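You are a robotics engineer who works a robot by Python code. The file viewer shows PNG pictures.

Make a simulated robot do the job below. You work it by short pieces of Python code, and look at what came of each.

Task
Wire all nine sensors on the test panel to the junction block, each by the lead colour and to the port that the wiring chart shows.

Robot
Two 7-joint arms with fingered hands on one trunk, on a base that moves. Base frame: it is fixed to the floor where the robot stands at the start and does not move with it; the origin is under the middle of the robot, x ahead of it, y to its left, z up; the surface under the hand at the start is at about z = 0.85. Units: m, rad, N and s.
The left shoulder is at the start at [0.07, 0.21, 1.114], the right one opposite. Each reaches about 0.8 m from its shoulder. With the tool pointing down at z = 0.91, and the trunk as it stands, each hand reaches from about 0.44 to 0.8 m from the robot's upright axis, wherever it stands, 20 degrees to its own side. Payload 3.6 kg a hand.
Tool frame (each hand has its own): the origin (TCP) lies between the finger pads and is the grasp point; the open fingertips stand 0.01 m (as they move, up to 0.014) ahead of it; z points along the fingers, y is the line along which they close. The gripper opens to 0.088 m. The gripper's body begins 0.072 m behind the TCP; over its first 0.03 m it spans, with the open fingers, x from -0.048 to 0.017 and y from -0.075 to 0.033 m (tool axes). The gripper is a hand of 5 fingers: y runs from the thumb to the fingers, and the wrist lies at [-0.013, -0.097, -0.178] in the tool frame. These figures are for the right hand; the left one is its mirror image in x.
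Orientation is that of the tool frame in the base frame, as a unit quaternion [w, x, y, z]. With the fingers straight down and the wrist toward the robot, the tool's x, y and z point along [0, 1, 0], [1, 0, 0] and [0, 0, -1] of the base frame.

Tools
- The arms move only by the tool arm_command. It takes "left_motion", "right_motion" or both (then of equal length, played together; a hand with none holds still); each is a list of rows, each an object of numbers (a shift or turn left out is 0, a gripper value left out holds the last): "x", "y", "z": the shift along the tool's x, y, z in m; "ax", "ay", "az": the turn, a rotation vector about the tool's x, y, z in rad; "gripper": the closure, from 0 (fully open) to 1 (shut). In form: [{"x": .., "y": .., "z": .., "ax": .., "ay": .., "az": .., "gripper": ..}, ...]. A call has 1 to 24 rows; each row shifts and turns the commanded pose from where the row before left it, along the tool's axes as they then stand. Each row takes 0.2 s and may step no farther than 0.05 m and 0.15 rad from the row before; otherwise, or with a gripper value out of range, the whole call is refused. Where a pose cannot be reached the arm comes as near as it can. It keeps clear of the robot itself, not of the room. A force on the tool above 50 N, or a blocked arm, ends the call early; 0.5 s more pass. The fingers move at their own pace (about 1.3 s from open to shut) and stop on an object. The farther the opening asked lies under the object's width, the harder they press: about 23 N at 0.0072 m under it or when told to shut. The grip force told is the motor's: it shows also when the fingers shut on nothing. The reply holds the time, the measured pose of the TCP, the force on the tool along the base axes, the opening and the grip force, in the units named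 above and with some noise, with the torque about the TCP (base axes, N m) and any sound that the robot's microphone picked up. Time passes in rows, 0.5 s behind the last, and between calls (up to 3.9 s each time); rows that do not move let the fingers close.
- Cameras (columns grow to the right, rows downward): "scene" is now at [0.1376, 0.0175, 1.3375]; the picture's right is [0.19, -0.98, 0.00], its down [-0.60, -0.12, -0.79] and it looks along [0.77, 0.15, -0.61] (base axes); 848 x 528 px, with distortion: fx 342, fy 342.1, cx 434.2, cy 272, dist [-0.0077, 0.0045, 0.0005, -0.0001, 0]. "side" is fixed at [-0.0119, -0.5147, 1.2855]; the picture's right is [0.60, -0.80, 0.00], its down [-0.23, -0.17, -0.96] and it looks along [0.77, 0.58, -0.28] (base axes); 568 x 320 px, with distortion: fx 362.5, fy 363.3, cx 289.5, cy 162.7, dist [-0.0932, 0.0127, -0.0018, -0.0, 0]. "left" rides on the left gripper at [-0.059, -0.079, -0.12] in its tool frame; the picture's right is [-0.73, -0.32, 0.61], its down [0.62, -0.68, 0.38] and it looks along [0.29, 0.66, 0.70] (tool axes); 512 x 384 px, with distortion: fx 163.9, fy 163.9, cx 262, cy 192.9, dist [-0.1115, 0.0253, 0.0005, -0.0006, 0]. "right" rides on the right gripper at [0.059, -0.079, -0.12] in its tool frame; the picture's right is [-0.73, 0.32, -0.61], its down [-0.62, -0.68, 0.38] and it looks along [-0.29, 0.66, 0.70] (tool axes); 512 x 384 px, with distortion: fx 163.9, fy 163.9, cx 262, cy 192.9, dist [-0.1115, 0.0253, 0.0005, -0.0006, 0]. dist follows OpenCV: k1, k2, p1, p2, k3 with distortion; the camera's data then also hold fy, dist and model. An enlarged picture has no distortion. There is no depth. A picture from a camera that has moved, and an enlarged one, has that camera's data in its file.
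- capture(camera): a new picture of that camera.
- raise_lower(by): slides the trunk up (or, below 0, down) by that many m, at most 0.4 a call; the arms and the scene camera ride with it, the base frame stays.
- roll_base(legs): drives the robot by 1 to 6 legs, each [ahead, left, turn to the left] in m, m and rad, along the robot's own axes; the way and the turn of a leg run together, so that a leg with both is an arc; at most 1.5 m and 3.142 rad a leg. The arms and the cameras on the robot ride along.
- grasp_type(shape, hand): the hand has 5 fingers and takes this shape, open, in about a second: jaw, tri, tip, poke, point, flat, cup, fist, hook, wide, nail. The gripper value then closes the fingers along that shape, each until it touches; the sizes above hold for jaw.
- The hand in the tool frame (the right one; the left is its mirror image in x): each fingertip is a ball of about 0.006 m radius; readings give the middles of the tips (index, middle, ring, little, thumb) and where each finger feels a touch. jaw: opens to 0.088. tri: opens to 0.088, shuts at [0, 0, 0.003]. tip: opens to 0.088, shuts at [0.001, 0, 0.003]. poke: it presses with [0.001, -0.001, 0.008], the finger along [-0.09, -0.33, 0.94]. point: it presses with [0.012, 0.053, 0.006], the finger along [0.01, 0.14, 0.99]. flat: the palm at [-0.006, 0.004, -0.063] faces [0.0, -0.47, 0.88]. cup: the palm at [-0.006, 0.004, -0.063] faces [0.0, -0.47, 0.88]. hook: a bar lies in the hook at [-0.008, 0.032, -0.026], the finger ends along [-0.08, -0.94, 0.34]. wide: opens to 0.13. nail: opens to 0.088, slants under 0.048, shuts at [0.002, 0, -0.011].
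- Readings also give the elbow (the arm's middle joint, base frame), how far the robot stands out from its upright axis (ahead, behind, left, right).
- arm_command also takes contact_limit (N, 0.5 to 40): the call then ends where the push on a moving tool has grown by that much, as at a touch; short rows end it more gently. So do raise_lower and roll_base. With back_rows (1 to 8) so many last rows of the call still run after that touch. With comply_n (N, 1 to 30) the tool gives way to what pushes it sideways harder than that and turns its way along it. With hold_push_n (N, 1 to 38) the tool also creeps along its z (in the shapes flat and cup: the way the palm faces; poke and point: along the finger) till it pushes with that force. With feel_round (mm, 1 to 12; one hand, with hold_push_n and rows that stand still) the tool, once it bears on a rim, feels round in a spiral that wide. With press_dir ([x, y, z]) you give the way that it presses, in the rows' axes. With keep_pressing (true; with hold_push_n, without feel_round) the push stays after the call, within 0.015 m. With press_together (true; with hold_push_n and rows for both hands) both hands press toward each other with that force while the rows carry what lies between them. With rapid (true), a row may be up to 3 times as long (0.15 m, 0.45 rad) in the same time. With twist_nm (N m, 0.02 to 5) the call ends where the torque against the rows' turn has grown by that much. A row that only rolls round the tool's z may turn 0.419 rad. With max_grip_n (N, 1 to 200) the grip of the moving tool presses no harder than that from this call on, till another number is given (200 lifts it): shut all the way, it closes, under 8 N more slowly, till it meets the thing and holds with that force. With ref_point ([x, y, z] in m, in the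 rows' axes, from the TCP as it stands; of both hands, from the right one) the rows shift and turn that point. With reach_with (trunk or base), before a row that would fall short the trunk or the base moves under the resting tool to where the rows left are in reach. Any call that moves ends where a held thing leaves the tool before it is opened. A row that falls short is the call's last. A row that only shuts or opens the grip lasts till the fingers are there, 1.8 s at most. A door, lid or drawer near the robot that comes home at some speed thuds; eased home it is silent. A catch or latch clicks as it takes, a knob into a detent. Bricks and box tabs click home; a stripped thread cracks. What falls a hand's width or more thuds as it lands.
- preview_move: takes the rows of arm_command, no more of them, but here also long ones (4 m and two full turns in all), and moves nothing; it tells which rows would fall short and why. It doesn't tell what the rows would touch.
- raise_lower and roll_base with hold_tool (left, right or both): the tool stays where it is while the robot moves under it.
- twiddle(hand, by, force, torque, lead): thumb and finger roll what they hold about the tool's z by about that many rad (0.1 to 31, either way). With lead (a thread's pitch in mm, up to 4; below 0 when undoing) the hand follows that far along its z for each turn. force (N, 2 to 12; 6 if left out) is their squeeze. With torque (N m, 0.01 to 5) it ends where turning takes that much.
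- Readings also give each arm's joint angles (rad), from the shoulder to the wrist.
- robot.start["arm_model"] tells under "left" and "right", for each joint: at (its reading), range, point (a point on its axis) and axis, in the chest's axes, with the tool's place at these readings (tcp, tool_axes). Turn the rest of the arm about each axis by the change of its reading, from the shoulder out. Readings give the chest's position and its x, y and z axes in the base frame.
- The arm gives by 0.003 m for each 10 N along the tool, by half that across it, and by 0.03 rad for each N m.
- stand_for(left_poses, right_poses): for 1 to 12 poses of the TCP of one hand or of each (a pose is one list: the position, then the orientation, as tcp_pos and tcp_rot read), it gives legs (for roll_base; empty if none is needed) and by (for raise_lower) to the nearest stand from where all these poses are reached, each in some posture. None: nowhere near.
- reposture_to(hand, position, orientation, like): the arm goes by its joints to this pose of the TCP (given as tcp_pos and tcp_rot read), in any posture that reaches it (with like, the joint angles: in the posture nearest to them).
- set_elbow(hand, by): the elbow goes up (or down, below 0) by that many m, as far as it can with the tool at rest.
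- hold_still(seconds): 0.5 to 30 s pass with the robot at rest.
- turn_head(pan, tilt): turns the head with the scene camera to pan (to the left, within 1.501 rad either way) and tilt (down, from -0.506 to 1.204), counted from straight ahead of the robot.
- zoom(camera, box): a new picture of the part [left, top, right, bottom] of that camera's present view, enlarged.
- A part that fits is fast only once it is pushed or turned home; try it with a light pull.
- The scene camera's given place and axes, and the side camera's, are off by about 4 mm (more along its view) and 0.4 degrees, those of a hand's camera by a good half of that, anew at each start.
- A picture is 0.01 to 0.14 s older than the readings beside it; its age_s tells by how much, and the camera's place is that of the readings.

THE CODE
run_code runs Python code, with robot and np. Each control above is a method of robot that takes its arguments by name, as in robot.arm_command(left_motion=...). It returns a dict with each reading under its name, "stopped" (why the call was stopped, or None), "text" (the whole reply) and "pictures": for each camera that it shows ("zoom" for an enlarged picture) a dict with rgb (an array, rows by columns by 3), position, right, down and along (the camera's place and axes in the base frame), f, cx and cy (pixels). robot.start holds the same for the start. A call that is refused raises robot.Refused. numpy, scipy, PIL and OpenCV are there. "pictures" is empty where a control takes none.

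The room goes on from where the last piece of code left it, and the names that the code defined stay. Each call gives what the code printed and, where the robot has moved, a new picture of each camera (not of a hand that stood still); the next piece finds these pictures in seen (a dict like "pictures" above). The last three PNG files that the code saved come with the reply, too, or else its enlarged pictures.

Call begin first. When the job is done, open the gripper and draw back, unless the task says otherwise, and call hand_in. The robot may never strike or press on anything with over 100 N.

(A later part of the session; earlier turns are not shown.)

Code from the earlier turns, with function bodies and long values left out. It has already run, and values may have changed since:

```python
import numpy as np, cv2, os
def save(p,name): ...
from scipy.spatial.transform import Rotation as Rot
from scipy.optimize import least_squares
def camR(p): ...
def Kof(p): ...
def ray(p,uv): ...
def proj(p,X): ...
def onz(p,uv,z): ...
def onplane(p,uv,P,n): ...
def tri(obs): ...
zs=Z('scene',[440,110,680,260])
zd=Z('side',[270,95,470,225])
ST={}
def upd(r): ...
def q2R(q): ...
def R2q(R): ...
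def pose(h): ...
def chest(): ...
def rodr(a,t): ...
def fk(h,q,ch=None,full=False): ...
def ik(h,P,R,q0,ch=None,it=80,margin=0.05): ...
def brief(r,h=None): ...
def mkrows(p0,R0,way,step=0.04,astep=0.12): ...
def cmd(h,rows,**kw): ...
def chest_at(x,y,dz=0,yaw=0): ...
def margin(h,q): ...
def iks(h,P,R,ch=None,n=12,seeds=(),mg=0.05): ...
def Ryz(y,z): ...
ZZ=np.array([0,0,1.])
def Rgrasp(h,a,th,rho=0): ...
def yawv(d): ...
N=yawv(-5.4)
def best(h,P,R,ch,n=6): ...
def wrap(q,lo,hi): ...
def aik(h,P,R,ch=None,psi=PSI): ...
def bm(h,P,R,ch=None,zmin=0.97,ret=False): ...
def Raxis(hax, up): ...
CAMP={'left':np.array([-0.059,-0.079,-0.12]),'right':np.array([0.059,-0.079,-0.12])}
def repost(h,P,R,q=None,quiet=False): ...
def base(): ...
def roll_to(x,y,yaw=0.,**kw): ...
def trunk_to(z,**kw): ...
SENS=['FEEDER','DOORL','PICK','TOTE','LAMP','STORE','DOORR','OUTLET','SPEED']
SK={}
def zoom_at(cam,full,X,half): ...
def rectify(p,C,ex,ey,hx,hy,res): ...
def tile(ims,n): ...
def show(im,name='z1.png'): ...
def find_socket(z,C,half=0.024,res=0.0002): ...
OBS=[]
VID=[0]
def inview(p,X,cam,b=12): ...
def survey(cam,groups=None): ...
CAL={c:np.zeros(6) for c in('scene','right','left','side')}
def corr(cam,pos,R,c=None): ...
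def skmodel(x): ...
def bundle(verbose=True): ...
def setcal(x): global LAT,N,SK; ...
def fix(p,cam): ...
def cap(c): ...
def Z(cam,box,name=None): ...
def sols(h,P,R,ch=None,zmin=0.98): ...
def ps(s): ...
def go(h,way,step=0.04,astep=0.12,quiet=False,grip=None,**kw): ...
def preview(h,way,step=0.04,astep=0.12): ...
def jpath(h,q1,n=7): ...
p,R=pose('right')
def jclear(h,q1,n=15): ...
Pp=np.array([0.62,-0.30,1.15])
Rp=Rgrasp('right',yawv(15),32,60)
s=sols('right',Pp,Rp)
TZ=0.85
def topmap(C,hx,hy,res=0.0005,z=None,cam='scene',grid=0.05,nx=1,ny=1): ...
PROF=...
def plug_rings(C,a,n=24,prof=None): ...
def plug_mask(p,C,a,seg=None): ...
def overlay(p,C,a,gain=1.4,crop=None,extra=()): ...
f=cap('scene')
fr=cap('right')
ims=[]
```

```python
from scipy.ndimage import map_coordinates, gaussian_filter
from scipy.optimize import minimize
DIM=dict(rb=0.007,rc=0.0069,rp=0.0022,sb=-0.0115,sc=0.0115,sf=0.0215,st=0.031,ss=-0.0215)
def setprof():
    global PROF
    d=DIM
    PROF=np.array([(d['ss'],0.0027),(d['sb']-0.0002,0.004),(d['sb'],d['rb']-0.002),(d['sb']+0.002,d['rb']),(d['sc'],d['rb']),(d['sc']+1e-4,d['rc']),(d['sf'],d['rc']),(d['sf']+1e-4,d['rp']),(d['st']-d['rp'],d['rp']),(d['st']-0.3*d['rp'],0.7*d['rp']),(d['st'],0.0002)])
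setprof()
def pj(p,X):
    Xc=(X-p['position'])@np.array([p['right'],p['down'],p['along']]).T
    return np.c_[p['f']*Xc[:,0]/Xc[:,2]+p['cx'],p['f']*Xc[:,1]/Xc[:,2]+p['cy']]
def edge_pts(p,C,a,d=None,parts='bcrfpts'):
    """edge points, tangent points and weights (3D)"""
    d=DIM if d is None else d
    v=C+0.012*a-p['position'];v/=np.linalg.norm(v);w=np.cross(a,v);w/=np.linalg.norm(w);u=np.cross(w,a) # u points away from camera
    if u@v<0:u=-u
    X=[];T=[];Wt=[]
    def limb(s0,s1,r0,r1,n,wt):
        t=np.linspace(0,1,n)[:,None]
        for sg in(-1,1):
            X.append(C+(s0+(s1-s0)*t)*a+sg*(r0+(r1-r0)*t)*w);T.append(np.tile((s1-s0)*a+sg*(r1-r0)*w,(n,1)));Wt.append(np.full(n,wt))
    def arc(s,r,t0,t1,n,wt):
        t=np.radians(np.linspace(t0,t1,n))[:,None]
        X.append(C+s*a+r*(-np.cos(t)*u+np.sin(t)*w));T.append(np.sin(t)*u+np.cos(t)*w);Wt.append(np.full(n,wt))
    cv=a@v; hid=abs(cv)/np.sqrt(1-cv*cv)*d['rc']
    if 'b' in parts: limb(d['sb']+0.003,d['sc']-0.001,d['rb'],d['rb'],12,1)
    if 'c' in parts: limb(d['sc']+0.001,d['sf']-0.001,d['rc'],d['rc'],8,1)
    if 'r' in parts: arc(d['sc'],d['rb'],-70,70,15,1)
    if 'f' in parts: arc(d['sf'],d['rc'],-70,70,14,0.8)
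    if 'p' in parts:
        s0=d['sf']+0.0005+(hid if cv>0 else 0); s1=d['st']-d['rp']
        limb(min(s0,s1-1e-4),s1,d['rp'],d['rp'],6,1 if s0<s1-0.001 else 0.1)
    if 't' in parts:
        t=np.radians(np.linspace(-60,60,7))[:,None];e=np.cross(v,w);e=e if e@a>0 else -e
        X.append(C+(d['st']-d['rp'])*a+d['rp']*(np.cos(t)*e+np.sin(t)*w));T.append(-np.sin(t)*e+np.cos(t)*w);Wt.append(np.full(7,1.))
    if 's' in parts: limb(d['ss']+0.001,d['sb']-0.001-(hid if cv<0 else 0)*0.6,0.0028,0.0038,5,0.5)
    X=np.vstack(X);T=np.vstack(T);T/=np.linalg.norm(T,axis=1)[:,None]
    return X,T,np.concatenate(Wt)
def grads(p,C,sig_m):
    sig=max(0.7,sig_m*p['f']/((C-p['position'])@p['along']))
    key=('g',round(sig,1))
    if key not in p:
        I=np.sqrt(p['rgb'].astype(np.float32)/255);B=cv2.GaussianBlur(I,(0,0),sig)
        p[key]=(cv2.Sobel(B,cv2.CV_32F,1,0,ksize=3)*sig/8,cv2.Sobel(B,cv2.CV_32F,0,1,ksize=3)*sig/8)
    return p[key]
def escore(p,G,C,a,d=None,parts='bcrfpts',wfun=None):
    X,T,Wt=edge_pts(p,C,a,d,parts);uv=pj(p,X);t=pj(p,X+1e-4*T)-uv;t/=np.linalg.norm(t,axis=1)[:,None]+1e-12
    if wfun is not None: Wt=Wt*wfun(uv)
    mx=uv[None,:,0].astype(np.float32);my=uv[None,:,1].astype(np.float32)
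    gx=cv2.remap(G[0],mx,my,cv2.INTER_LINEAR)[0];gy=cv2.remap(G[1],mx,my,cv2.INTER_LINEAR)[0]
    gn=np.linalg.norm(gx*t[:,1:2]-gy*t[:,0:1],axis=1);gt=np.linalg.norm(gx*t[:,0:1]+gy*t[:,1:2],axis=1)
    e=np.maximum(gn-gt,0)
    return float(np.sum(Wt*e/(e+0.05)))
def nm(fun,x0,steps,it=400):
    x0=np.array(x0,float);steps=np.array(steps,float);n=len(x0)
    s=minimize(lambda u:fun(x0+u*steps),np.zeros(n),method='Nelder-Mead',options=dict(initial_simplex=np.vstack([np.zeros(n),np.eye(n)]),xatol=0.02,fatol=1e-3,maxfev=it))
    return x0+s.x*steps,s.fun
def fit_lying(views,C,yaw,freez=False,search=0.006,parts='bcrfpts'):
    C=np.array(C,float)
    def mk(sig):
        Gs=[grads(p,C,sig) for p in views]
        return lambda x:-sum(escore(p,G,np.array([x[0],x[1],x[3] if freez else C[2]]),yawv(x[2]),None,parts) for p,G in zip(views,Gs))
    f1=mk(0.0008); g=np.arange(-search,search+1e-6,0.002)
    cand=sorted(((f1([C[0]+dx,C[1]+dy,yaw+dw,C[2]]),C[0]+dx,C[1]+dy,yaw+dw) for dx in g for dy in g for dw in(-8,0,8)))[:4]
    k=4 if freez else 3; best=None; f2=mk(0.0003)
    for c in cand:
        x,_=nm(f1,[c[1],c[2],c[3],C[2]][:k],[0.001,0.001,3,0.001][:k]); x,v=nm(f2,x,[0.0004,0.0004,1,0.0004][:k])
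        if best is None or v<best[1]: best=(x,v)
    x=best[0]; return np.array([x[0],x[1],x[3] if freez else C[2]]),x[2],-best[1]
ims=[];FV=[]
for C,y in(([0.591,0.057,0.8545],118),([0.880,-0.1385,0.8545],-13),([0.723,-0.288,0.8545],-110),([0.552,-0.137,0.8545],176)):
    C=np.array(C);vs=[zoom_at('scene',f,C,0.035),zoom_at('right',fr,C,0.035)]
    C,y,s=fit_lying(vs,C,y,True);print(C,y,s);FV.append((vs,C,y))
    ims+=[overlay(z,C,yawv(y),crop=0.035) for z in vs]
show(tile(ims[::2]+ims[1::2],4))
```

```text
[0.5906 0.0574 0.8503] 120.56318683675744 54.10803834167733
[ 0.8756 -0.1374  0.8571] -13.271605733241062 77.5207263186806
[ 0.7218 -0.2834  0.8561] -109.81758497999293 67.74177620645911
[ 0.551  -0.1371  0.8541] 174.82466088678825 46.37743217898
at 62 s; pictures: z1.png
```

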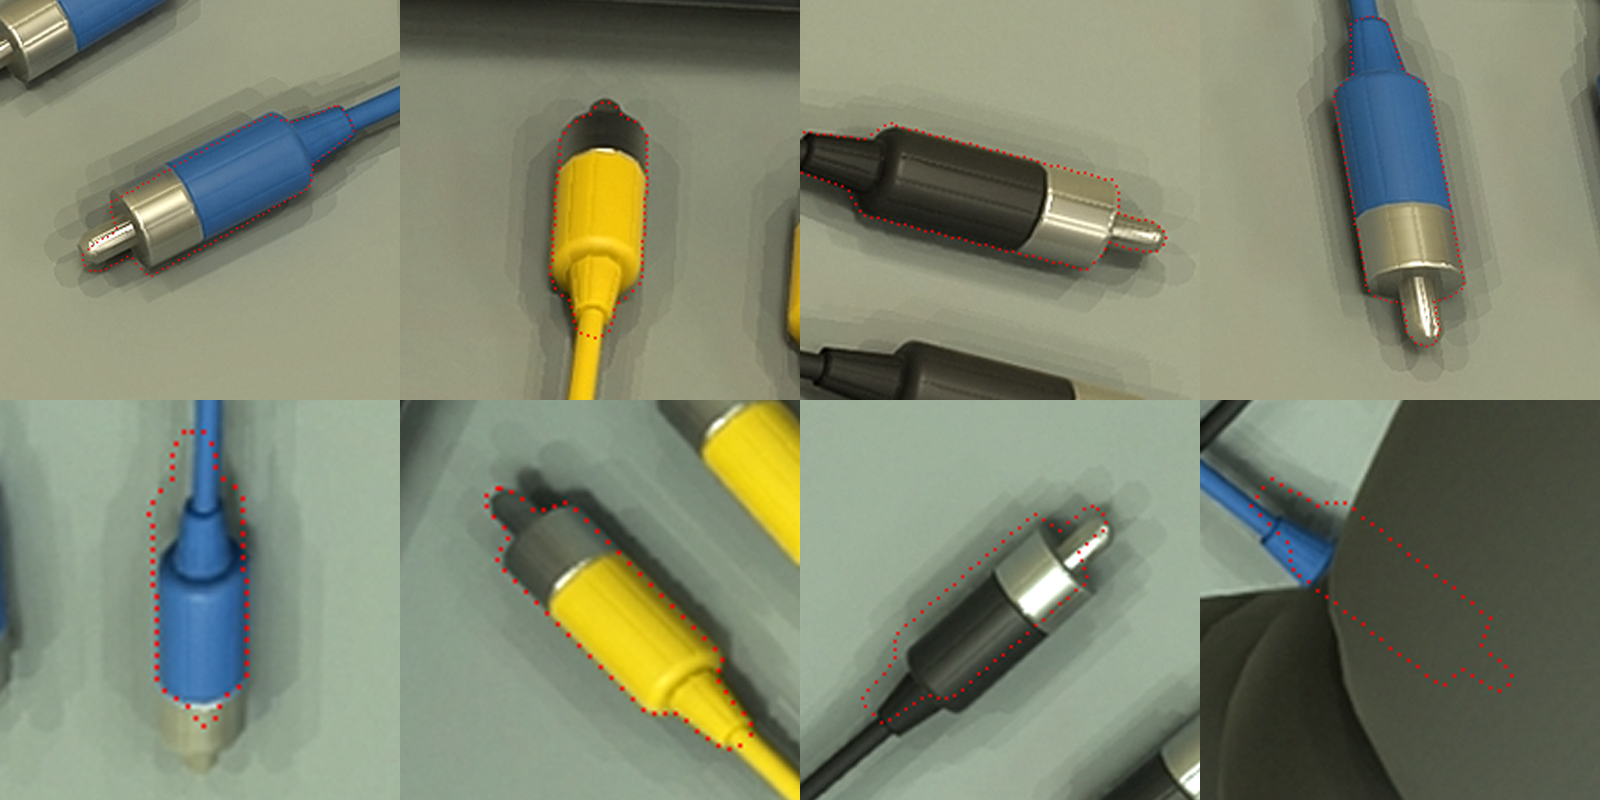

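```python
def addobs(cam,z,k,X,vid):
    raw=z.get('raw',z); v=camR(z)@(X-z['position']); OBS.append((cam,vid,np.array(raw['position']),camR(raw),k,v[:2]/v[2]))
def survey(cam,groups=None,plugs=()):
    f=cap(cam);VID[0]+=1;got=[]
    groups=groups if groups is not None else [SENS[0:3],SENS[3:6],SENS[6:9],list('123'),list('456'),list('789')]
    for g in groups:
        g=[k for k in g if inview(f,SK[k],cam)]
        if not g: continue
        z=zoom_at(cam,f,[SK[k] for k in g],0.02)
        for k in g:
            X,s,im=find_socket(z,SK[k])
            if s>0.88: addobs(cam,z,k,X,VID[0]); got.append(k)
    for k in plugs:
        C,y=PL[k]
        if not inview(f,C,cam,25): continue
        z=zoom_at(cam,f,C,0.04);C2,y2,s=fit_lying([z],C,y,search=0.008)
        if s>32 and abs(y2-y)<5: addobs(cam,z,k,C2,VID[0]);got.append('%s(%.0f)'%(k,s));CHK.append(overlay(z,C2,yawv(y2),crop=0.035)[::2,::2])
    print(cam,got)
CHK=[]
PL={'yB1':([0.8756,-0.1374],-13.3),'yB2':([0.862,-0.173],-13),'k1':([0.7218,-0.2834],-110),'k2':([0.683,-0.273],-110),'k3':([0.623,-0.256],-92),'bl3':([0.824,-0.244],-38),'bl1':([0.625,0.076],120),'kA1':([0.574,0.207],-83),'kA2':([0.534,0.202],-83)}
PL={k:(np.r_[v[0],0.857],v[1]) for k,v in PL.items()}
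for cam,z in(('scene',zs),('side',zd)):
    VID[0]+=1;z=fix(z,cam);got=[]
    for k in SENS[2:]+list('3456789'):
        X,s,im=find_socket(z,SK[k])
        if s>0.85: addobs(cam,z,k,X,VID[0]);got.append(k)
    print(cam,got)
G2=[SENS[1:5],SENS[5:9],list('1234'),list('56789')]
survey('right',G2,PL);survey('scene',G2,PL);survey('left',G2,PL)
for pan,tilt in((0.5,0.7),(-0.6,1.05)):
    upd(robot.turn_head(pan=pan,tilt=tilt));upd(robot.hold_still(seconds=0.5));survey('scene',G2,['yB1','k1','k3','bl1','kA2'])
upd(robot.turn_head(pan=0,tilt=0.85))
show(tile(CHK,8))
```

```text
scene ['PICK', 'TOTE', 'LAMP', 'STORE', 'DOORR', 'OUTLET', 'SPEED', '3', '4', '5', '6', '7', '8', '9']
side ['PICK', 'TOTE', 'LAMP', 'STORE', 'DOORR', 'OUTLET', 'SPEED', '3', '4', '5', '6', '7', '8', '9']
right ['DOORL', 'PICK', 'TOTE', 'LAMP', 'STORE', 'DOORR', 'OUTLET', 'SPEED', '1', '2', '3', '4', '5', '6', '7', '8', '9', 'yB1(44)', 'yB2(45)', 'k1(44)', 'k2(45)', 'bl3(34)', 'kA1(39)', 'kA2(37)']
scene ['DOORL', 'PICK', 'TOTE', 'LAMP', 'STORE', 'DOORR', 'OUTLET', 'SPEED', '1', '2', '3', '4', '5', '6', '7', '8', '9', 'yB1(42)', 'yB2(41)', 'k1(37)', 'k2(43)', 'k3(40)', 'bl1(39)', 'kA1(43)', 'kA2(43)']
left ['DOORL', 'PICK', 'TOTE', 'LAMP', 'STORE', 'DOORR', 'OUTLET', 'SPEED', '3', '4', '5', '6', '7', '8', '9', 'yB1(44)', 'yB2(40)', 'bl1(38)', 'kA1(40)', 'kA2(40)']
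scene ['DOORL', 'PICK', 'TOTE', 'LAMP', 'STORE', 'DOORR', 'OUTLET', '1', '2', '3', '4', '5', '6', '7', '8', '9', 'yB1(43)', 'bl1(38)', 'kA2(42)']
scene ['DOORL', 'PICK', 'TOTE', 'LAMP', 'STORE', 'DOORR', 'OUTLET', 'SPEED', '1', '2', '3', '4', '5', '6', '7', '8', '9', 'yB1(43)', 'k1(36)', 'k3(40)', 'bl1(40)', 'kA2(42)']
at 68 s; pictures: scene, side, z1.png
```

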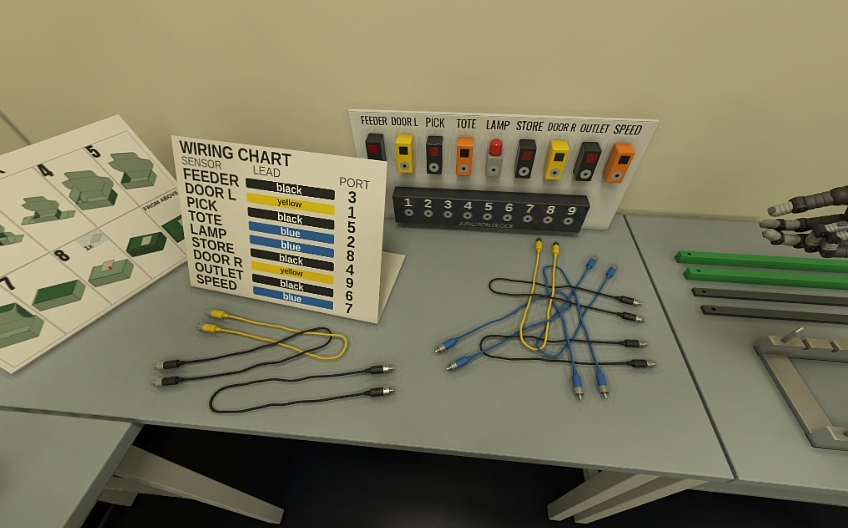

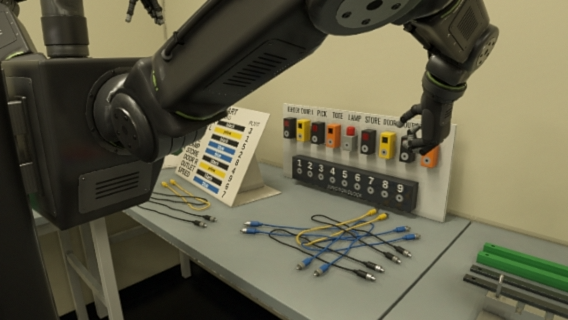

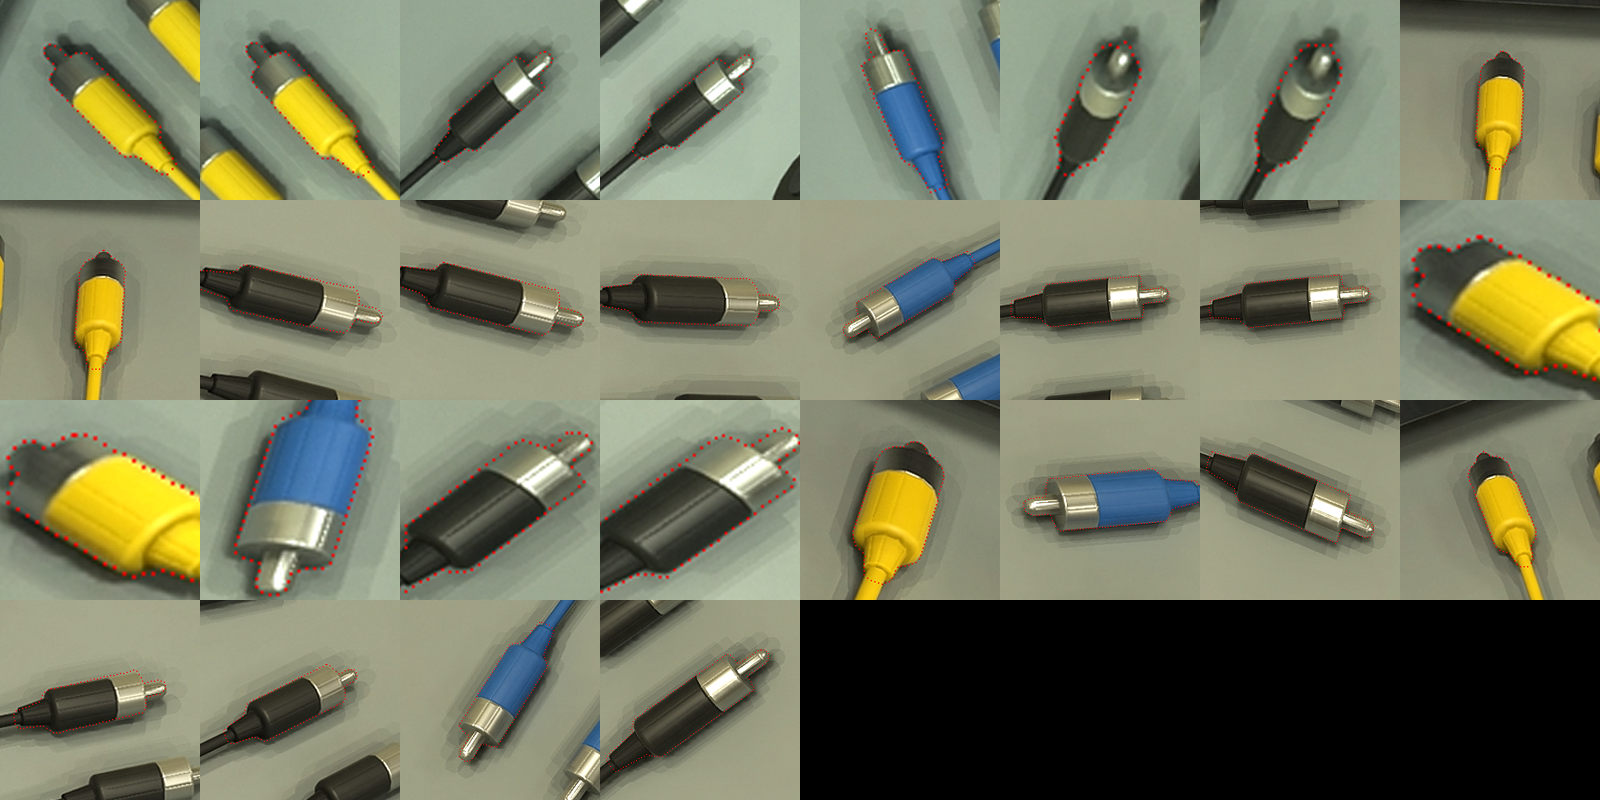

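```python
def bundle(verbose=True):
    cams=['scene','right','left','side']; vids=sorted({o[1] for o in OBS}); vi={v:i for i,v in enumerate(vids)}
    pk=sorted({o[4] for o in OBS if o[4] in PL}); nV=6*len(vids)
    def res(x):
        S=skmodel(x[:9]);C={c:x[9+6*i:15+6*i] for i,c in enumerate(cams)};V=x[33:33+nV].reshape(-1,6);out=[]
        for i,k in enumerate(pk): S[k]=np.r_[x[34+nV+2*i:36+nV+2*i],x[33+nV]]
        cache={}
        for cam,v,pos,R,k,xy in OBS:
            key=(v,pos.tobytes())
            if key not in cache: cache[key]=corr(cam,pos,R,C[cam]+V[vi[v]])
            p_,R_=cache[key]; d=R_@(S[k]-p_)
            out.append((d[:2]/d[2]-xy)/((0.0003 if cam in('scene','side') else 0.0006)*(1+0.5*xy@xy)*(3 if k in PL else 1)))
        pri=[np.r_[C[c][:3]/(0.006 if c in('scene','side') else 0.004),C[c][3:]/(0.004 if c in('scene','side') else 0.0025)] for c in cams]
        return np.r_[np.concatenate(out),np.concatenate(pri),(V/np.r_[[0.0006]*3,[0.0005]*3]).ravel()]
    x0=np.r_[-5.4,SK['LAMP'],0.062,SK['5'],0.046,np.concatenate([CAL[c] for c in cams]),np.zeros(nV),0.857,np.concatenate([PL[k][0][:2] for k in pk])]
    s=least_squares(res,x0,loss='soft_l1',x_scale=np.r_[1,[0.001]*(len(x0)-1)])
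    x=s.x; cov=np.linalg.inv(s.jac.T@s.jac); sd=np.sqrt(np.diag(cov))
    if verbose:
        print('rms',np.sqrt(np.mean(s.fun[:2*len(OBS)]**2)));print('panel',x[:9],'\n sd',sd[:9]);print('plug z',x[33+nV],sd[33+nV])
        for i,c in enumerate(cams): print(c,x[9+6*i:15+6*i],sd[9+6*i:15+6*i])
        print(x[33:33+nV].reshape(-1,6)); print({k:x[34+nV+2*i:36+nV+2*i] for i,k in enumerate(pk)})
    return x,x[33+nV]
x,PZ=bundle();setcal(x)
```

```text
rms 0.1697138978850503
panel [-5.5003  0.9326 -0.0184  1.025   0.062   0.9285 -0.018   0.905   0.046 ] 
 sd [0.0563 0.0006 0.0007 0.0009 0.0001 0.0006 0.0007 0.0009 0.0001]
plug z 0.8576550634851752 0.0010515329084467115
scene [-0.0045  0.0063 -0.004  -0.0007  0.005  -0.0018] [0.0008 0.0008 0.0007 0.0007 0.0008 0.0009]
right [ 0.0068  0.0009  0.0012 -0.001   0.001   0.0008] [0.0005 0.0007 0.0011 0.0005 0.0005 0.001 ]
left [-0.0015 -0.0035 -0.0035 -0.0004 -0.0015 -0.0043] [0.0018 0.0018 0.0015 0.0013 0.0015 0.0015]
side [ 0.0024 -0.0007 -0.0024 -0.      0.0013 -0.0025] [0.002  0.0022 0.0017 0.0025 0.0024 0.0015]
[[-0.     -0.0003 -0.0001  0.     -0.0001 -0.0001]
 [ 0.0001 -0.      0.0002  0.      0.     -0.    ]
 [-0.0001  0.0001 -0.0003 -0.0002 -0.      0.0001]
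 [-0.     -0.0003  0.0001  0.0004  0.      0.0007]
 [ 0.0005 -0.      0.0003 -0.0002  0.0007  0.0001]
 [ 0.0001  0.0002 -0.0001  0.0007 -0.0001 -0.0009]
 [ 0.     -0.0001  0.0001  0.0001  0.     -0.    ]
 [ 0.      0.      0.     -0.      0.0001 -0.0001]
 [ 0.     -0.     -0.     -0.      0.     -0.    ]
 [-0.0002  0.0004  0.0001 -0.0007 -0.0003 -0.0001]
 [-0.0001  0.0001 -0.0002 -0.0001 -0.      0.    ]
 [-0.     -0.0001 -0.0001 -0.     -0.0001 -0.0001]
 [ 0.      0.0002 -0.0001 -0.0001  0.0001  0.    ]
 [-0.0001 -0.0001  0.      0.     -0.0002  0.0001]]
{'bl1': array([0.6237, 0.0796]), 'bl3': array([ 0.8219, -0.2425]), 'k1': array([ 0.7205, -0.282 ]), 'k2': array([ 0.6812, -0.2718]), 'k3': array([ 0.6222, -0.2539]), 'kA1': array([0.5737, 0.2068]), 'kA2': array([0.5342, 0.2026]), 'yB1': array([ 0.8766, -0.1371]), 'yB2': array([ 0.863 , -0.1731])}
at 68 s; pictures: none, as the robot has not moved
```

```python
PZ=0.857
trunk_to(1.29); roll_to(0.25,0.22)
def grasp_pose(h,C,yaw,th=32,rho=0,ds=-0.002,dz=0.0055):
    a=yawv(yaw);return np.array([C[0],C[1],PZ])+a*ds+ZZ*dz,Rgrasp(h,a,th,rho)
Cc=np.array([0.8766,-0.1371,PZ]);yc=-13.3
Pg,Rg=grasp_pose('right',Cc,yc,32,3)
way=[(Pg+np.array([-0.06,0,0.12]),Rg),(Pg+np.array([0,0,0.035]),Rg)]
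print(preview('right',way+[(Pg,Rg)]))
print(ps(sols('right',Pg,Rg)))
```

```text
chest [0.1822, 0.1014, 1.2908] None
base [ 0.2474  0.2161 -0.004 ] chest [0.2502, 0.219, 1.29] None
right hand would fall short: row 10, 11, 12, 13, 14 (row 10: joint 1, 2 at its end (1 is at the shoulder); short by 0.013 m and 0.052 rad; another posture of the arm reaches the last pose; with reach_with the robot looks for a place from which the rows are in reach)
right fingertips at the last pose, as now bent (base frame): [[0.878, -0.154, 0.864], [0.866, -0.151, 0.856], [0.834, -0.121, 0.891], [0.823, -0.118, 0.891], [0.88, -0.118, 0.861]]
[ 0.5  0.1 -0.   1.  -0.7 -1.3  2.1] m0.16 psi5 | [ 1.3  0.5 -2.2  1.  -2.2  1.1 -0.1] m0.29 psi125
at 72 s; pictures: scene, right, left, side
```

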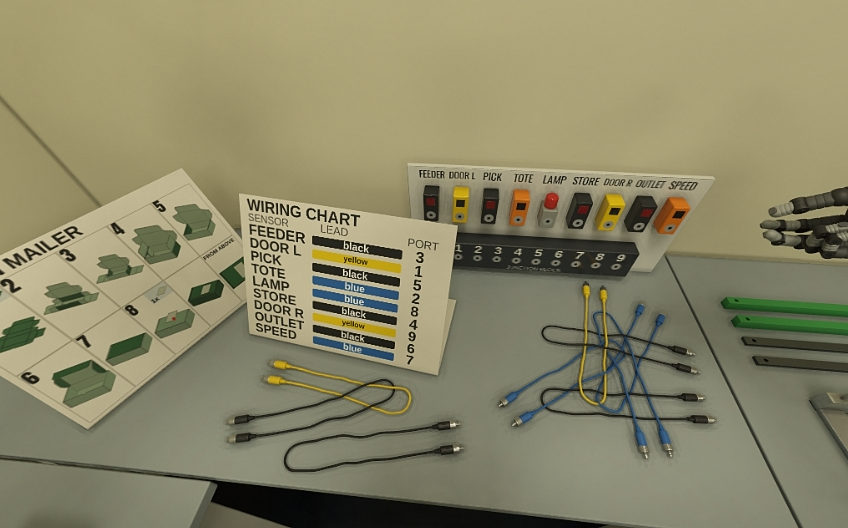

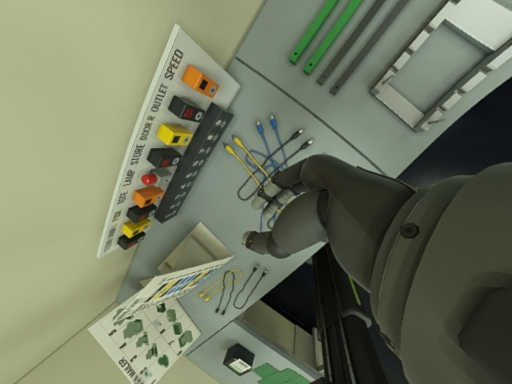

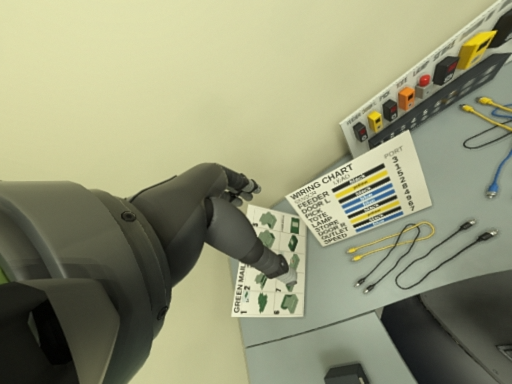

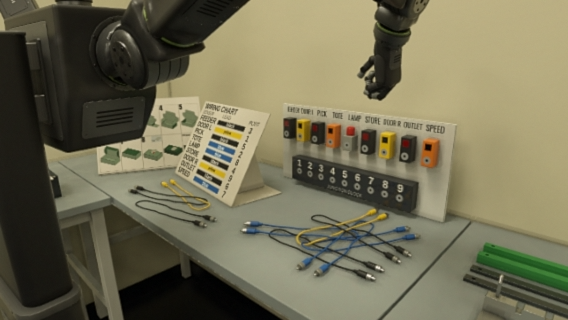

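```python
def sols(h,P,R,ch=None,zmin=0.98):
    Q,m,EL,PS=aik(h,P,R,ch);out=[]
    for sg in(-1,1):
        ok=(EL[:,2]>zmin)&(PS>np.radians(20))&(PS<np.radians(150))&(Q[:,5]*sg>0)&(Q[:,1]<1.5)
        if ok.any():
            i=np.argmax(np.where(ok,m,-9));out.append((Q[i],m[i],np.degrees(PS[i])))
        else: out.append(None)
    return out
P1=Pg+np.array([-0.05,0,0.09]);s=sols('right',P1,Rg);print(ps(s));print(jclear('right',s[1][0]))
```

```text
none | [ 1.7  0.6 -2.4  1.6 -2.2  1.3  0.1] m0.13 psi130
min gap to panel tcp 0.091 cam 0.095; min z tcp 0.880 cam 1.017 elbow 1.227 wrist 1.081; max y -0.106 -0.064
at 72 s; pictures: none, as the robot has not moved
```

```python
P1=np.array([0.79,-0.15,1.06]);R1=Rgrasp('right',yawv(0),32,50);s=sols('right',P1,R1);print(ps(s));print(jclear('right',s[1][0]))
repost('right',P1,R1,s[1][0])
way=[(Pg+np.array([-0.02,0,0.04]),Rg),(Pg+np.array([0,0,0.03]),Rg)]
pv=preview('right',way+[(Pg,Rg)]);print(pv)
if 'fall short' not in pv:
    go('right',way,grip=0.68)
    upd(robot.hold_still(seconds=0.5))
    fr=cap('right');z=zoom_at('right',fr,Cc,0.04)
    C2,y2,sc_=fit_lying([z],Cc,yc);print(C2,y2,sc_)
    show(overlay(z,C2,yawv(y2)))
```

```text
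[ 1.7  1.3 -1.9  1.8  1.5 -0.9  2.4] m0.53 psi100 | [ 1.7  1.3 -1.9  1.8 -1.6  0.9 -0.7] m0.53 psi100
min gap to panel tcp 0.125 cam 0.134; min z tcp 1.056 cam 1.194 elbow 1.280 wrist 1.220; max y -0.150 -0.201
t=74.7 stopped=None
 right pos [ 0.7907 -0.1495  1.0599] F [-0.6, 0.3, 1.0] T [0.0, 0.03, 0.03] w 0.0223 g 0.0 q [ 1.56  1.36 -1.76  1.77 -1.67  0.91 -0.74] elb [ 0.41 -0.29  1.29]
every row is in reach
right fingertips at the last pose, as now bent (base frame): [[0.877, -0.156, 0.863], [0.865, -0.153, 0.855], [0.833, -0.124, 0.89], [0.822, -0.12, 0.89], [0.879, -0.121, 0.861]]
t=77.8 stopped=None
 right pos [ 0.8739 -0.1366  0.8918] F [0.1, -0.1, 0.4] T [0.0, 0.01, 0.02] w 0.0275 g 0.0 q [ 1.33  0.56 -2.06  1.13 -2.32  1.25 -0.13] elb [ 0.58 -0.13  1.22]
 EX: right joints allow a turn about the tool's z of: [6.109, -0.873]
  err 0.0010 m 0.007 rad
[ 0.8772 -0.1358  0.857 ] -12.424798571208964 37.358377903770226
at 78 s; pictures: scene, right, side, z1.png
```

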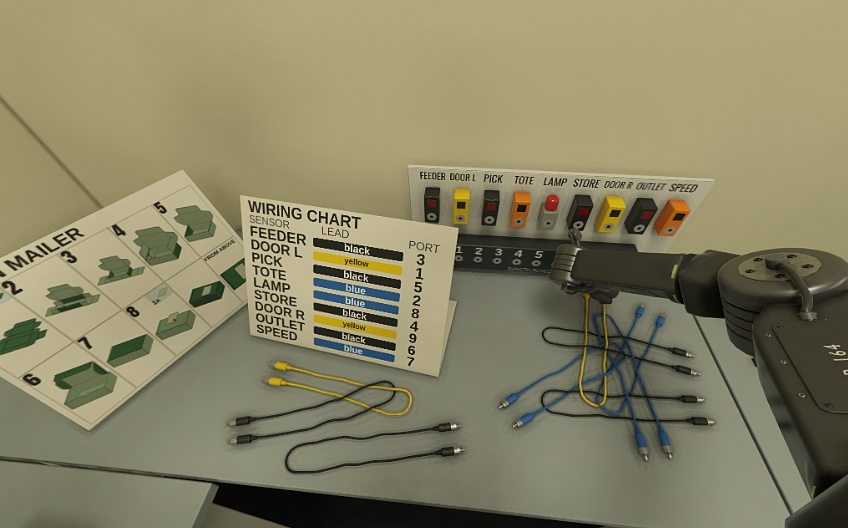

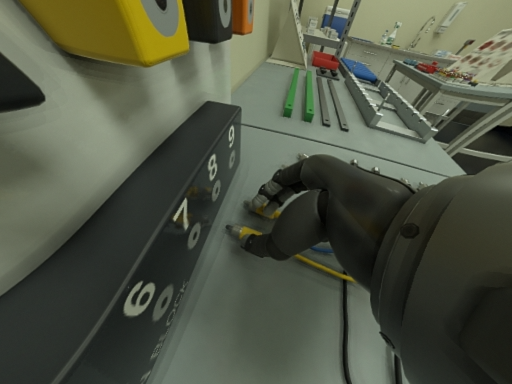

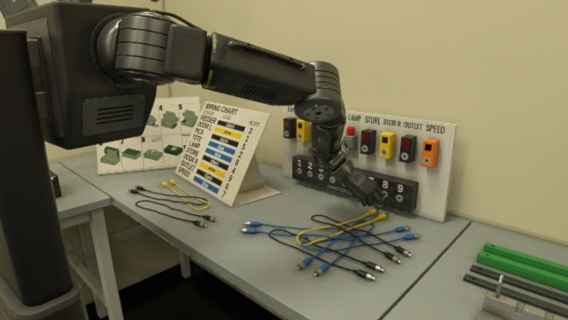

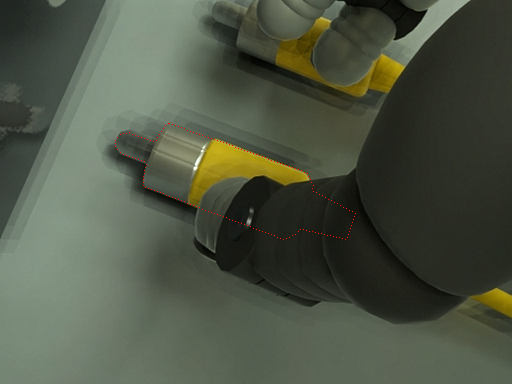

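```python
def tips(h): 
    p,R=pose(h);return np.array(ST[h+'_fingertips'])@R.T+p
Pg,Rg=grasp_pose('right',(C2+Cc)/2,-12.8,32,3)
go('right',[(Pg+ZZ*0.006,Rg)],step=0.012,contact_limit=3,quiet=True)
r=go('right',[(Pg-ZZ*0.004,Rg)],step=0.001,contact_limit=2.5)
print(tips('right')[[0,1,4]],r.get('right_touch'))
```

```text
t=81.2 stopped=stopped in row 4 (right hand): the force on the tool changed by as much as was asked; the commanded pose now lies on the row's line, as far along as the tool got
 right pos [ 0.8755 -0.136   0.8693] F [0.7, 0.5, 4.3] T [-0.11, 0.05, 0.03] w 0.0275 g 0.1 q [ 1.27  0.52 -2.06  1.04 -2.34  1.19 -0.13] elb [ 0.58 -0.12  1.2 ]
 EX: right joints allow a turn about the tool's z of: [1.396, -0.873] | stopped in row 4 (right hand): the force on the tool changed by as much as was asked; the commanded pose now lies on the row's line, as far along as the tool got
  err 0.0108 m 0.011 rad
[[ 0.8791 -0.1571  0.8705]
 [ 0.8666 -0.1544  0.8625]
 [ 0.8817 -0.1161  0.8676]] [None, [-0.0098, 0.0351, -0.0013], None, None, None]
at 81 s; pictures: scene, right, side
```

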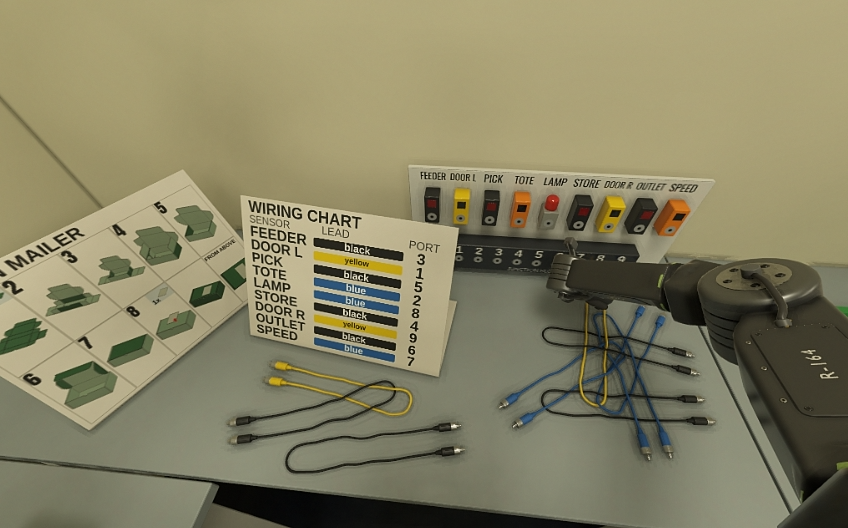

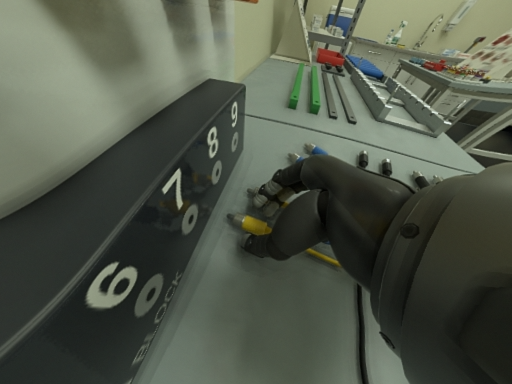

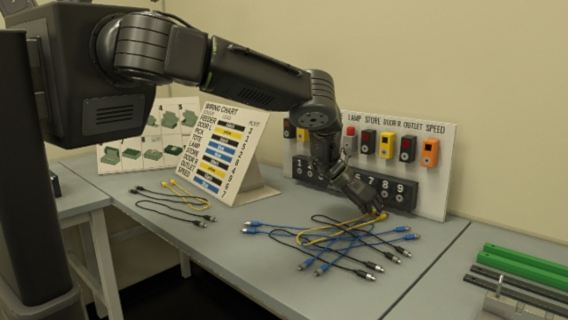

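```python
lat=np.cross(ZZ,yawv(-12.8))
go('right',[(Pg+ZZ*0.012+lat*0.0015,Rg)],grip=0.77,quiet=True);cmd('right',[{},{}])
r=go('right',[(Pg-ZZ*0.003+lat*0.0015,Rg)],step=0.001,contact_limit=4)
print(tips('right')[[0,1,4]],r.get('right_touch'))
fr=cap('right');z=zoom_at('right',fr,Cc,0.04);show(overlay(z,C2,yawv(y2)))
```

```text
t=86.7 stopped=stopped in row 14 (right hand): the force on the tool changed by as much as was asked; the commanded pose now lies on the row's line, as far along as the tool got
 right pos [ 0.8764 -0.1347  0.8646] F [-0.2, 0.3, 1.2] T [-0.02, 0.03, 0.0] w 0.0213 g 0.1 q [ 1.26  0.51 -2.05  1.02 -2.33  1.19 -0.14] elb [ 0.58 -0.12  1.19]
 EX: right joints allow a turn about the tool's z of: [1.222, -0.873] | stopped in row 14 (right hand): the force on the tool changed by as much as was asked; the commanded pose now lies on the row's line, as far along as the tool got
  err 0.0052 m 0.004 rad
[[ 0.8804 -0.1522  0.8655]
 [ 0.8689 -0.1492  0.8576]
 [ 0.8813 -0.1185  0.8634]] [None, [-0.0096, 0.015, 0.0096], None, None, None]
at 87 s; pictures: scene, right, side, z1.png
```

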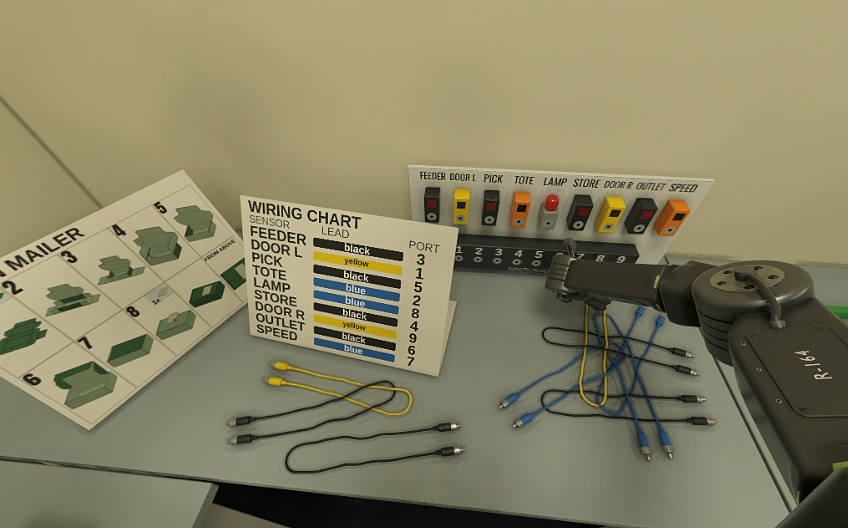

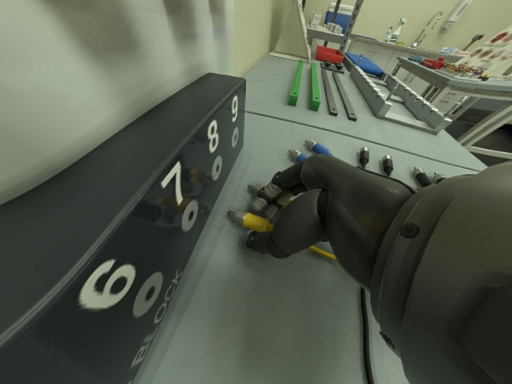

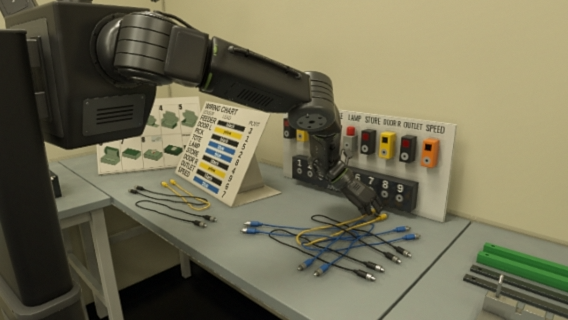

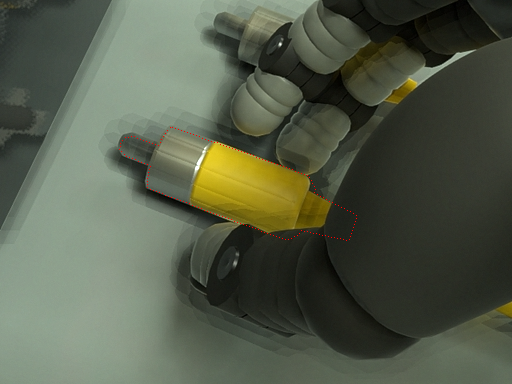

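```python
p,R=pose('right')
r=cmd('right',[{'gripper':1.0},{},{}],max_grip_n=20);brief(r,'right');print(ST['right_fingertips'],r.get('right_touch'))
z1=zoom_at('right',cap('right'),Cc,0.04)
r=go('right',[(p+ZZ*0.03-yawv(-13)*0.01,R)],step=0.006);print(ST['right_fingertips'],r.get('right_touch'))
p,R=pose('right')
z2=zoom_at('right',cap('right'),p,0.04)
show(np.hstack([overlay(z1,C2,yawv(y2)),overlay(z2,p-ZZ*0.007,yawv(y2))]))
```

```text
t=88.4 stopped=None
 right pos [ 0.8759 -0.1343  0.864 ] F [-0.1, -0.4, 2.2] T [0.0, -0.05, 0.02] w 0.0062 g 5.1 q [ 1.26  0.51 -2.05  1.02 -2.33  1.18 -0.13] elb [ 0.58 -0.12  1.19]
 EX: right joints allow a turn about the tool's z of: [1.222, -0.873]
[[0.0078, 0.0049, 0.0039], [-0.0064, 0.0094, 0.0037], [-0.0204, -0.0049, -0.0486], [-0.0309, -0.0061, -0.054], [0.0015, -0.0113, 0.002]] [[0.0045, 0.0034, 0.0056], [-0.0069, 0.0052, 0.006], None, None, [-0.0024, -0.007, 0.0043]]
t=90.3 stopped=stopped in row 5 (right hand): the held thing left the tool; the commanded pose is now the measured one
 right pos [ 0.8717 -0.1329  0.8778] F [0.7, 0.5, 0.0] T [-0.01, -0.04, -0.01] w 0.0000 g 7.4 q [ 1.3   0.55 -2.05  1.1  -2.34  1.23 -0.12] elb [ 0.58 -0.13  1.2 ]
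 EX: right joints allow a turn about the tool's z of: [6.283, -0.873] | stopped in row 5 (right hand): the held thing left the tool; the commanded pose is now the measured one
  err 0.0175 m 0.005 rad
[[0.0076, 0.002, 0.0039], [-0.0085, 0.0031, 0.0031], [-0.0219, -0.0058, -0.0475], [-0.031, -0.0067, -0.0521], [0.0008, -0.0062, 0.0026]] None
at 90 s; pictures: scene, right, side, z1.png
```

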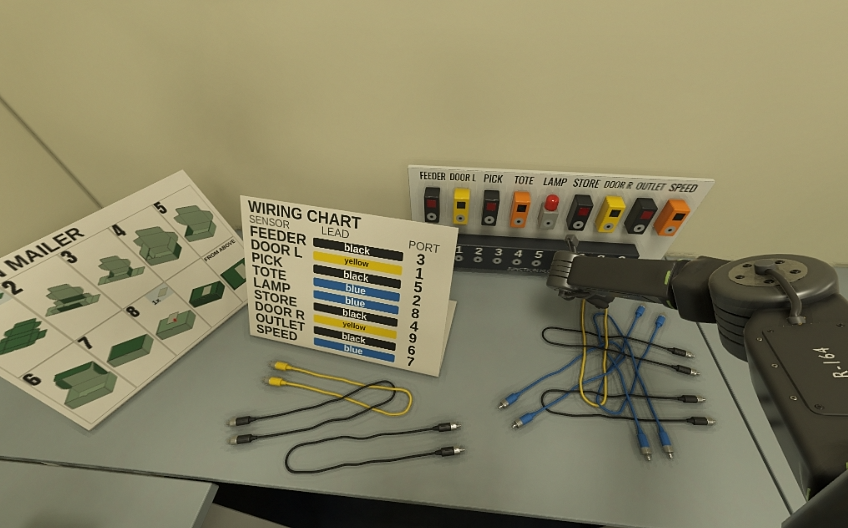

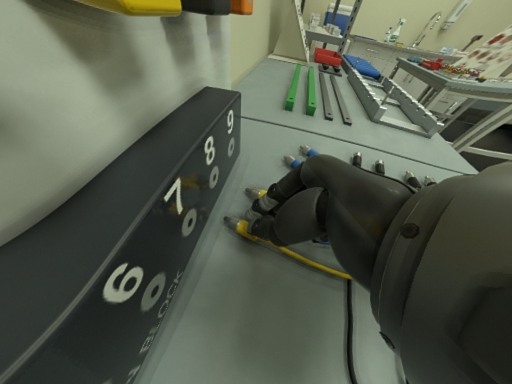

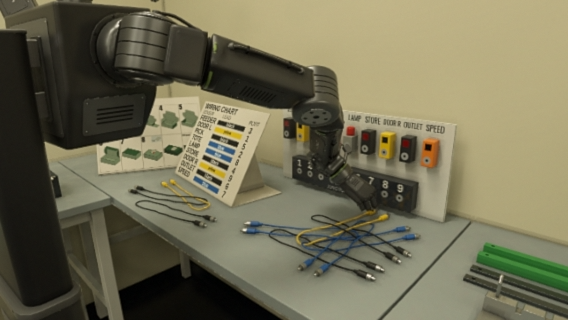

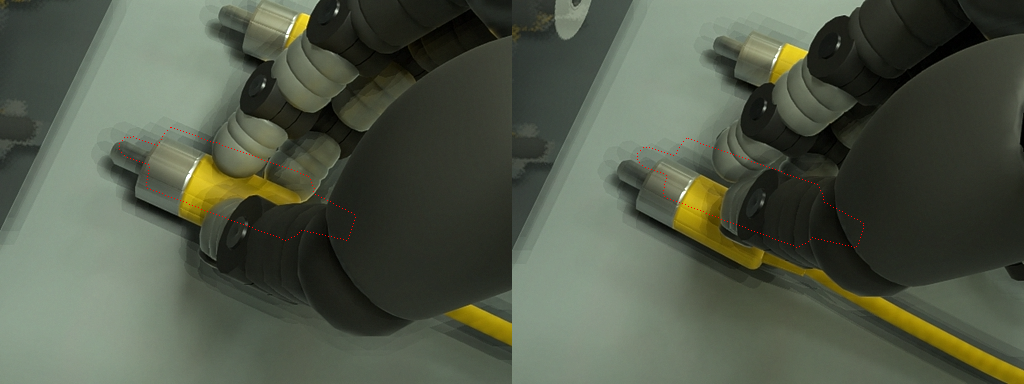

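```python
p,R=pose('right');go('right',[(p+np.array([-0.01,0,0.035]),R)],quiet=True,grip=0.7)
upd(robot.grasp_type(shape='tip',hand='right'));cmd('right',[{'gripper':0.72},{},{},{},{},{}])
print(ST['right_width'],ST['right_fingertips'])
Pg,Rg=grasp_pose('right',Cc,-13,32,0)
go('right',[(Pg+ZZ*0.022,Rg)]);upd(robot.hold_still(seconds=0.5))
z=zoom_at('right',cap('right'),Cc,0.04);C2,y2,sc_=fit_lying([z],Cc,-13);print(C2,y2,sc_)
show(overlay(z,C2,yawv(y2)))
```

```text
0.0277 [[0.0001, 0.0183, 0.0029], [-0.0064, -0.003, -0.0389], [-0.0209, -0.0052, -0.0459], [-0.0305, -0.0066, -0.051], [0.0005, -0.0182, 0.0016]]
t=95.4 stopped=None
 right pos [ 0.8761 -0.1366  0.8848] F [-0.4, -0.3, -0.2] T [-0.01, 0.02, 0.0] w 0.0277 g 0.1 q [ 1.3   0.53 -2.06  1.09 -2.34  1.26 -0.14] elb [ 0.58 -0.12  1.21]
 EX: right joints allow a turn about the tool's z of: [6.109, -0.873]
  err 0.0015 m 0.003 rad
[ 0.8799 -0.132   0.857 ] -20.61087873266265 34.21450186116354
at 96 s; pictures: scene, right, side, z1.png
```

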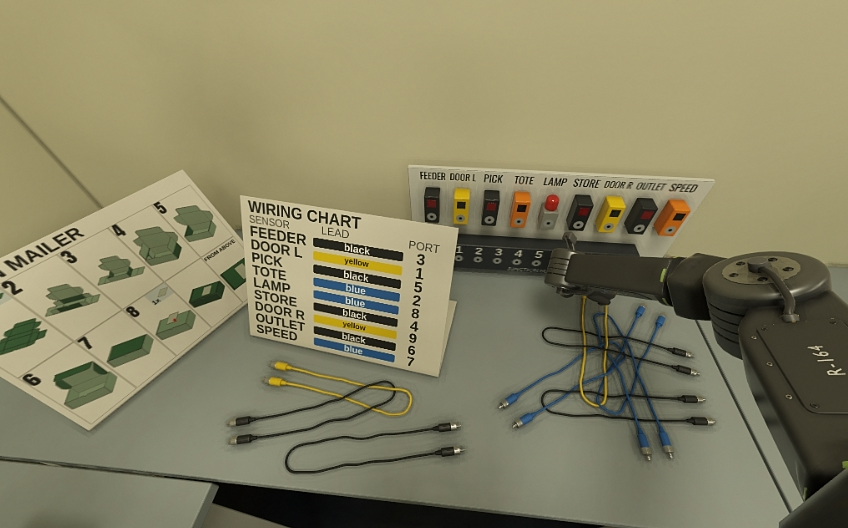

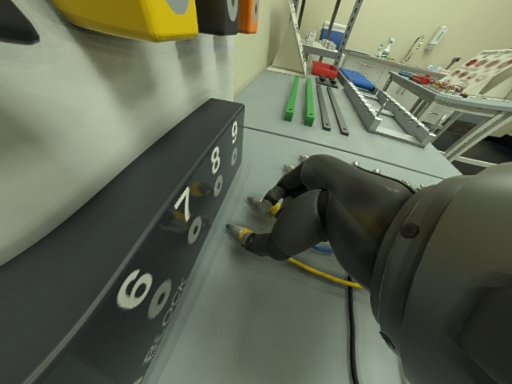

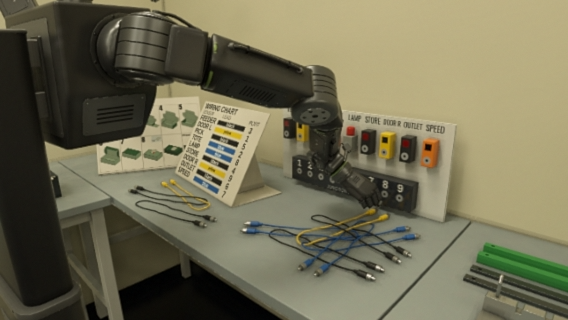

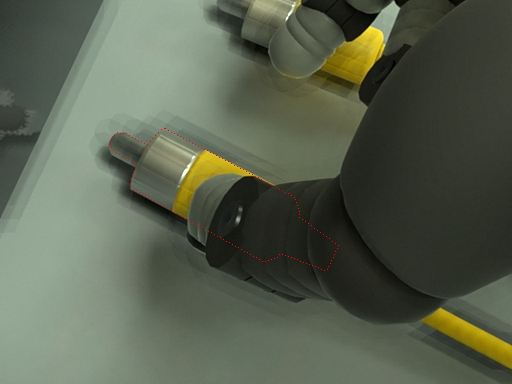

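```python
def pick_down(h,C,yaw,th=32,rho=0,ds=-0.001,op=0.76,force=20,lift=0.03,shift=0.0):
    Pg,Rg=grasp_pose(h,C,yaw,th,rho,ds,dz=0.0025);Pg=Pg+np.cross(ZZ,yawv(yaw))*shift
    go(h,[(Pg+ZZ*0.02,Rg)],quiet=True,grip=op,step=0.02)
    r=go(h,[(Pg+ZZ*0.005,Rg)],step=0.005,contact_limit=3,quiet=True)
    if r['stopped']: print('touch',r.get(h+'_touch'));return False
    p,R=pose(h);rows=mkrows(p,R,[(Pg-ZZ*0.005,Rg)],step=0.001)
    r=cmd(h,rows,contact_limit=2)
    t=tips(h)[[0,4]];print('down: tips z',t[:,2],'F',ST[h+'_force'],'touch',r.get(h+'_touch'))
    if t[:,2].mean()>PZ+0.0035: return False
    r=cmd(h,[{'gripper':1.0},{},{},{}],max_grip_n=force);print('shut w',ST[h+'_width'],'g',ST[h+'_gripper_force'],'F',ST[h+'_force'],r.get(h+'_touch'))
    p,R=pose(h);r=go(h,[(p+ZZ*lift,R)],step=0.008,quiet=True);print('lift w',ST[h+'_width'],'g',ST[h+'_gripper_force'],'F',ST[h+'_force'],r.get(h+'_touch'),np.array(ST[h+'_fingertips'])[[0,4]].tolist())
    return (not r['stopped']) and ST[h+'_width']>0.006
ok=pick_down('right',C2,-18,32,0);print(ok)
p,R=pose('right');z2=zoom_at('right',cap('right'),p,0.04)
show(overlay(z2,p+R[:,2]*0.003,yawv(-18)))
```

```text
down: tips z [0.8572 0.8575] F [0.7, 0.4, 1.0] touch None
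shut w 0.0106 g 20.1 F [0.3, -0.8, 0.0] [[0.001, 0.0093, 0.0029], None, None, None, [-0.0002, -0.0052, 0.0022]]
lift w 0.0106 g 20.3 F [0.7, 0.1, 0.4] [[0.0009, 0.0087, 0.0032], None, None, None, [0.0005, -0.0048, 0.0012]] [[0.0012, 0.0114, 0.0032], [-0.0002, -0.0078, 0.0017]]
True
at 103 s; pictures: scene, right, side, z1.png
```

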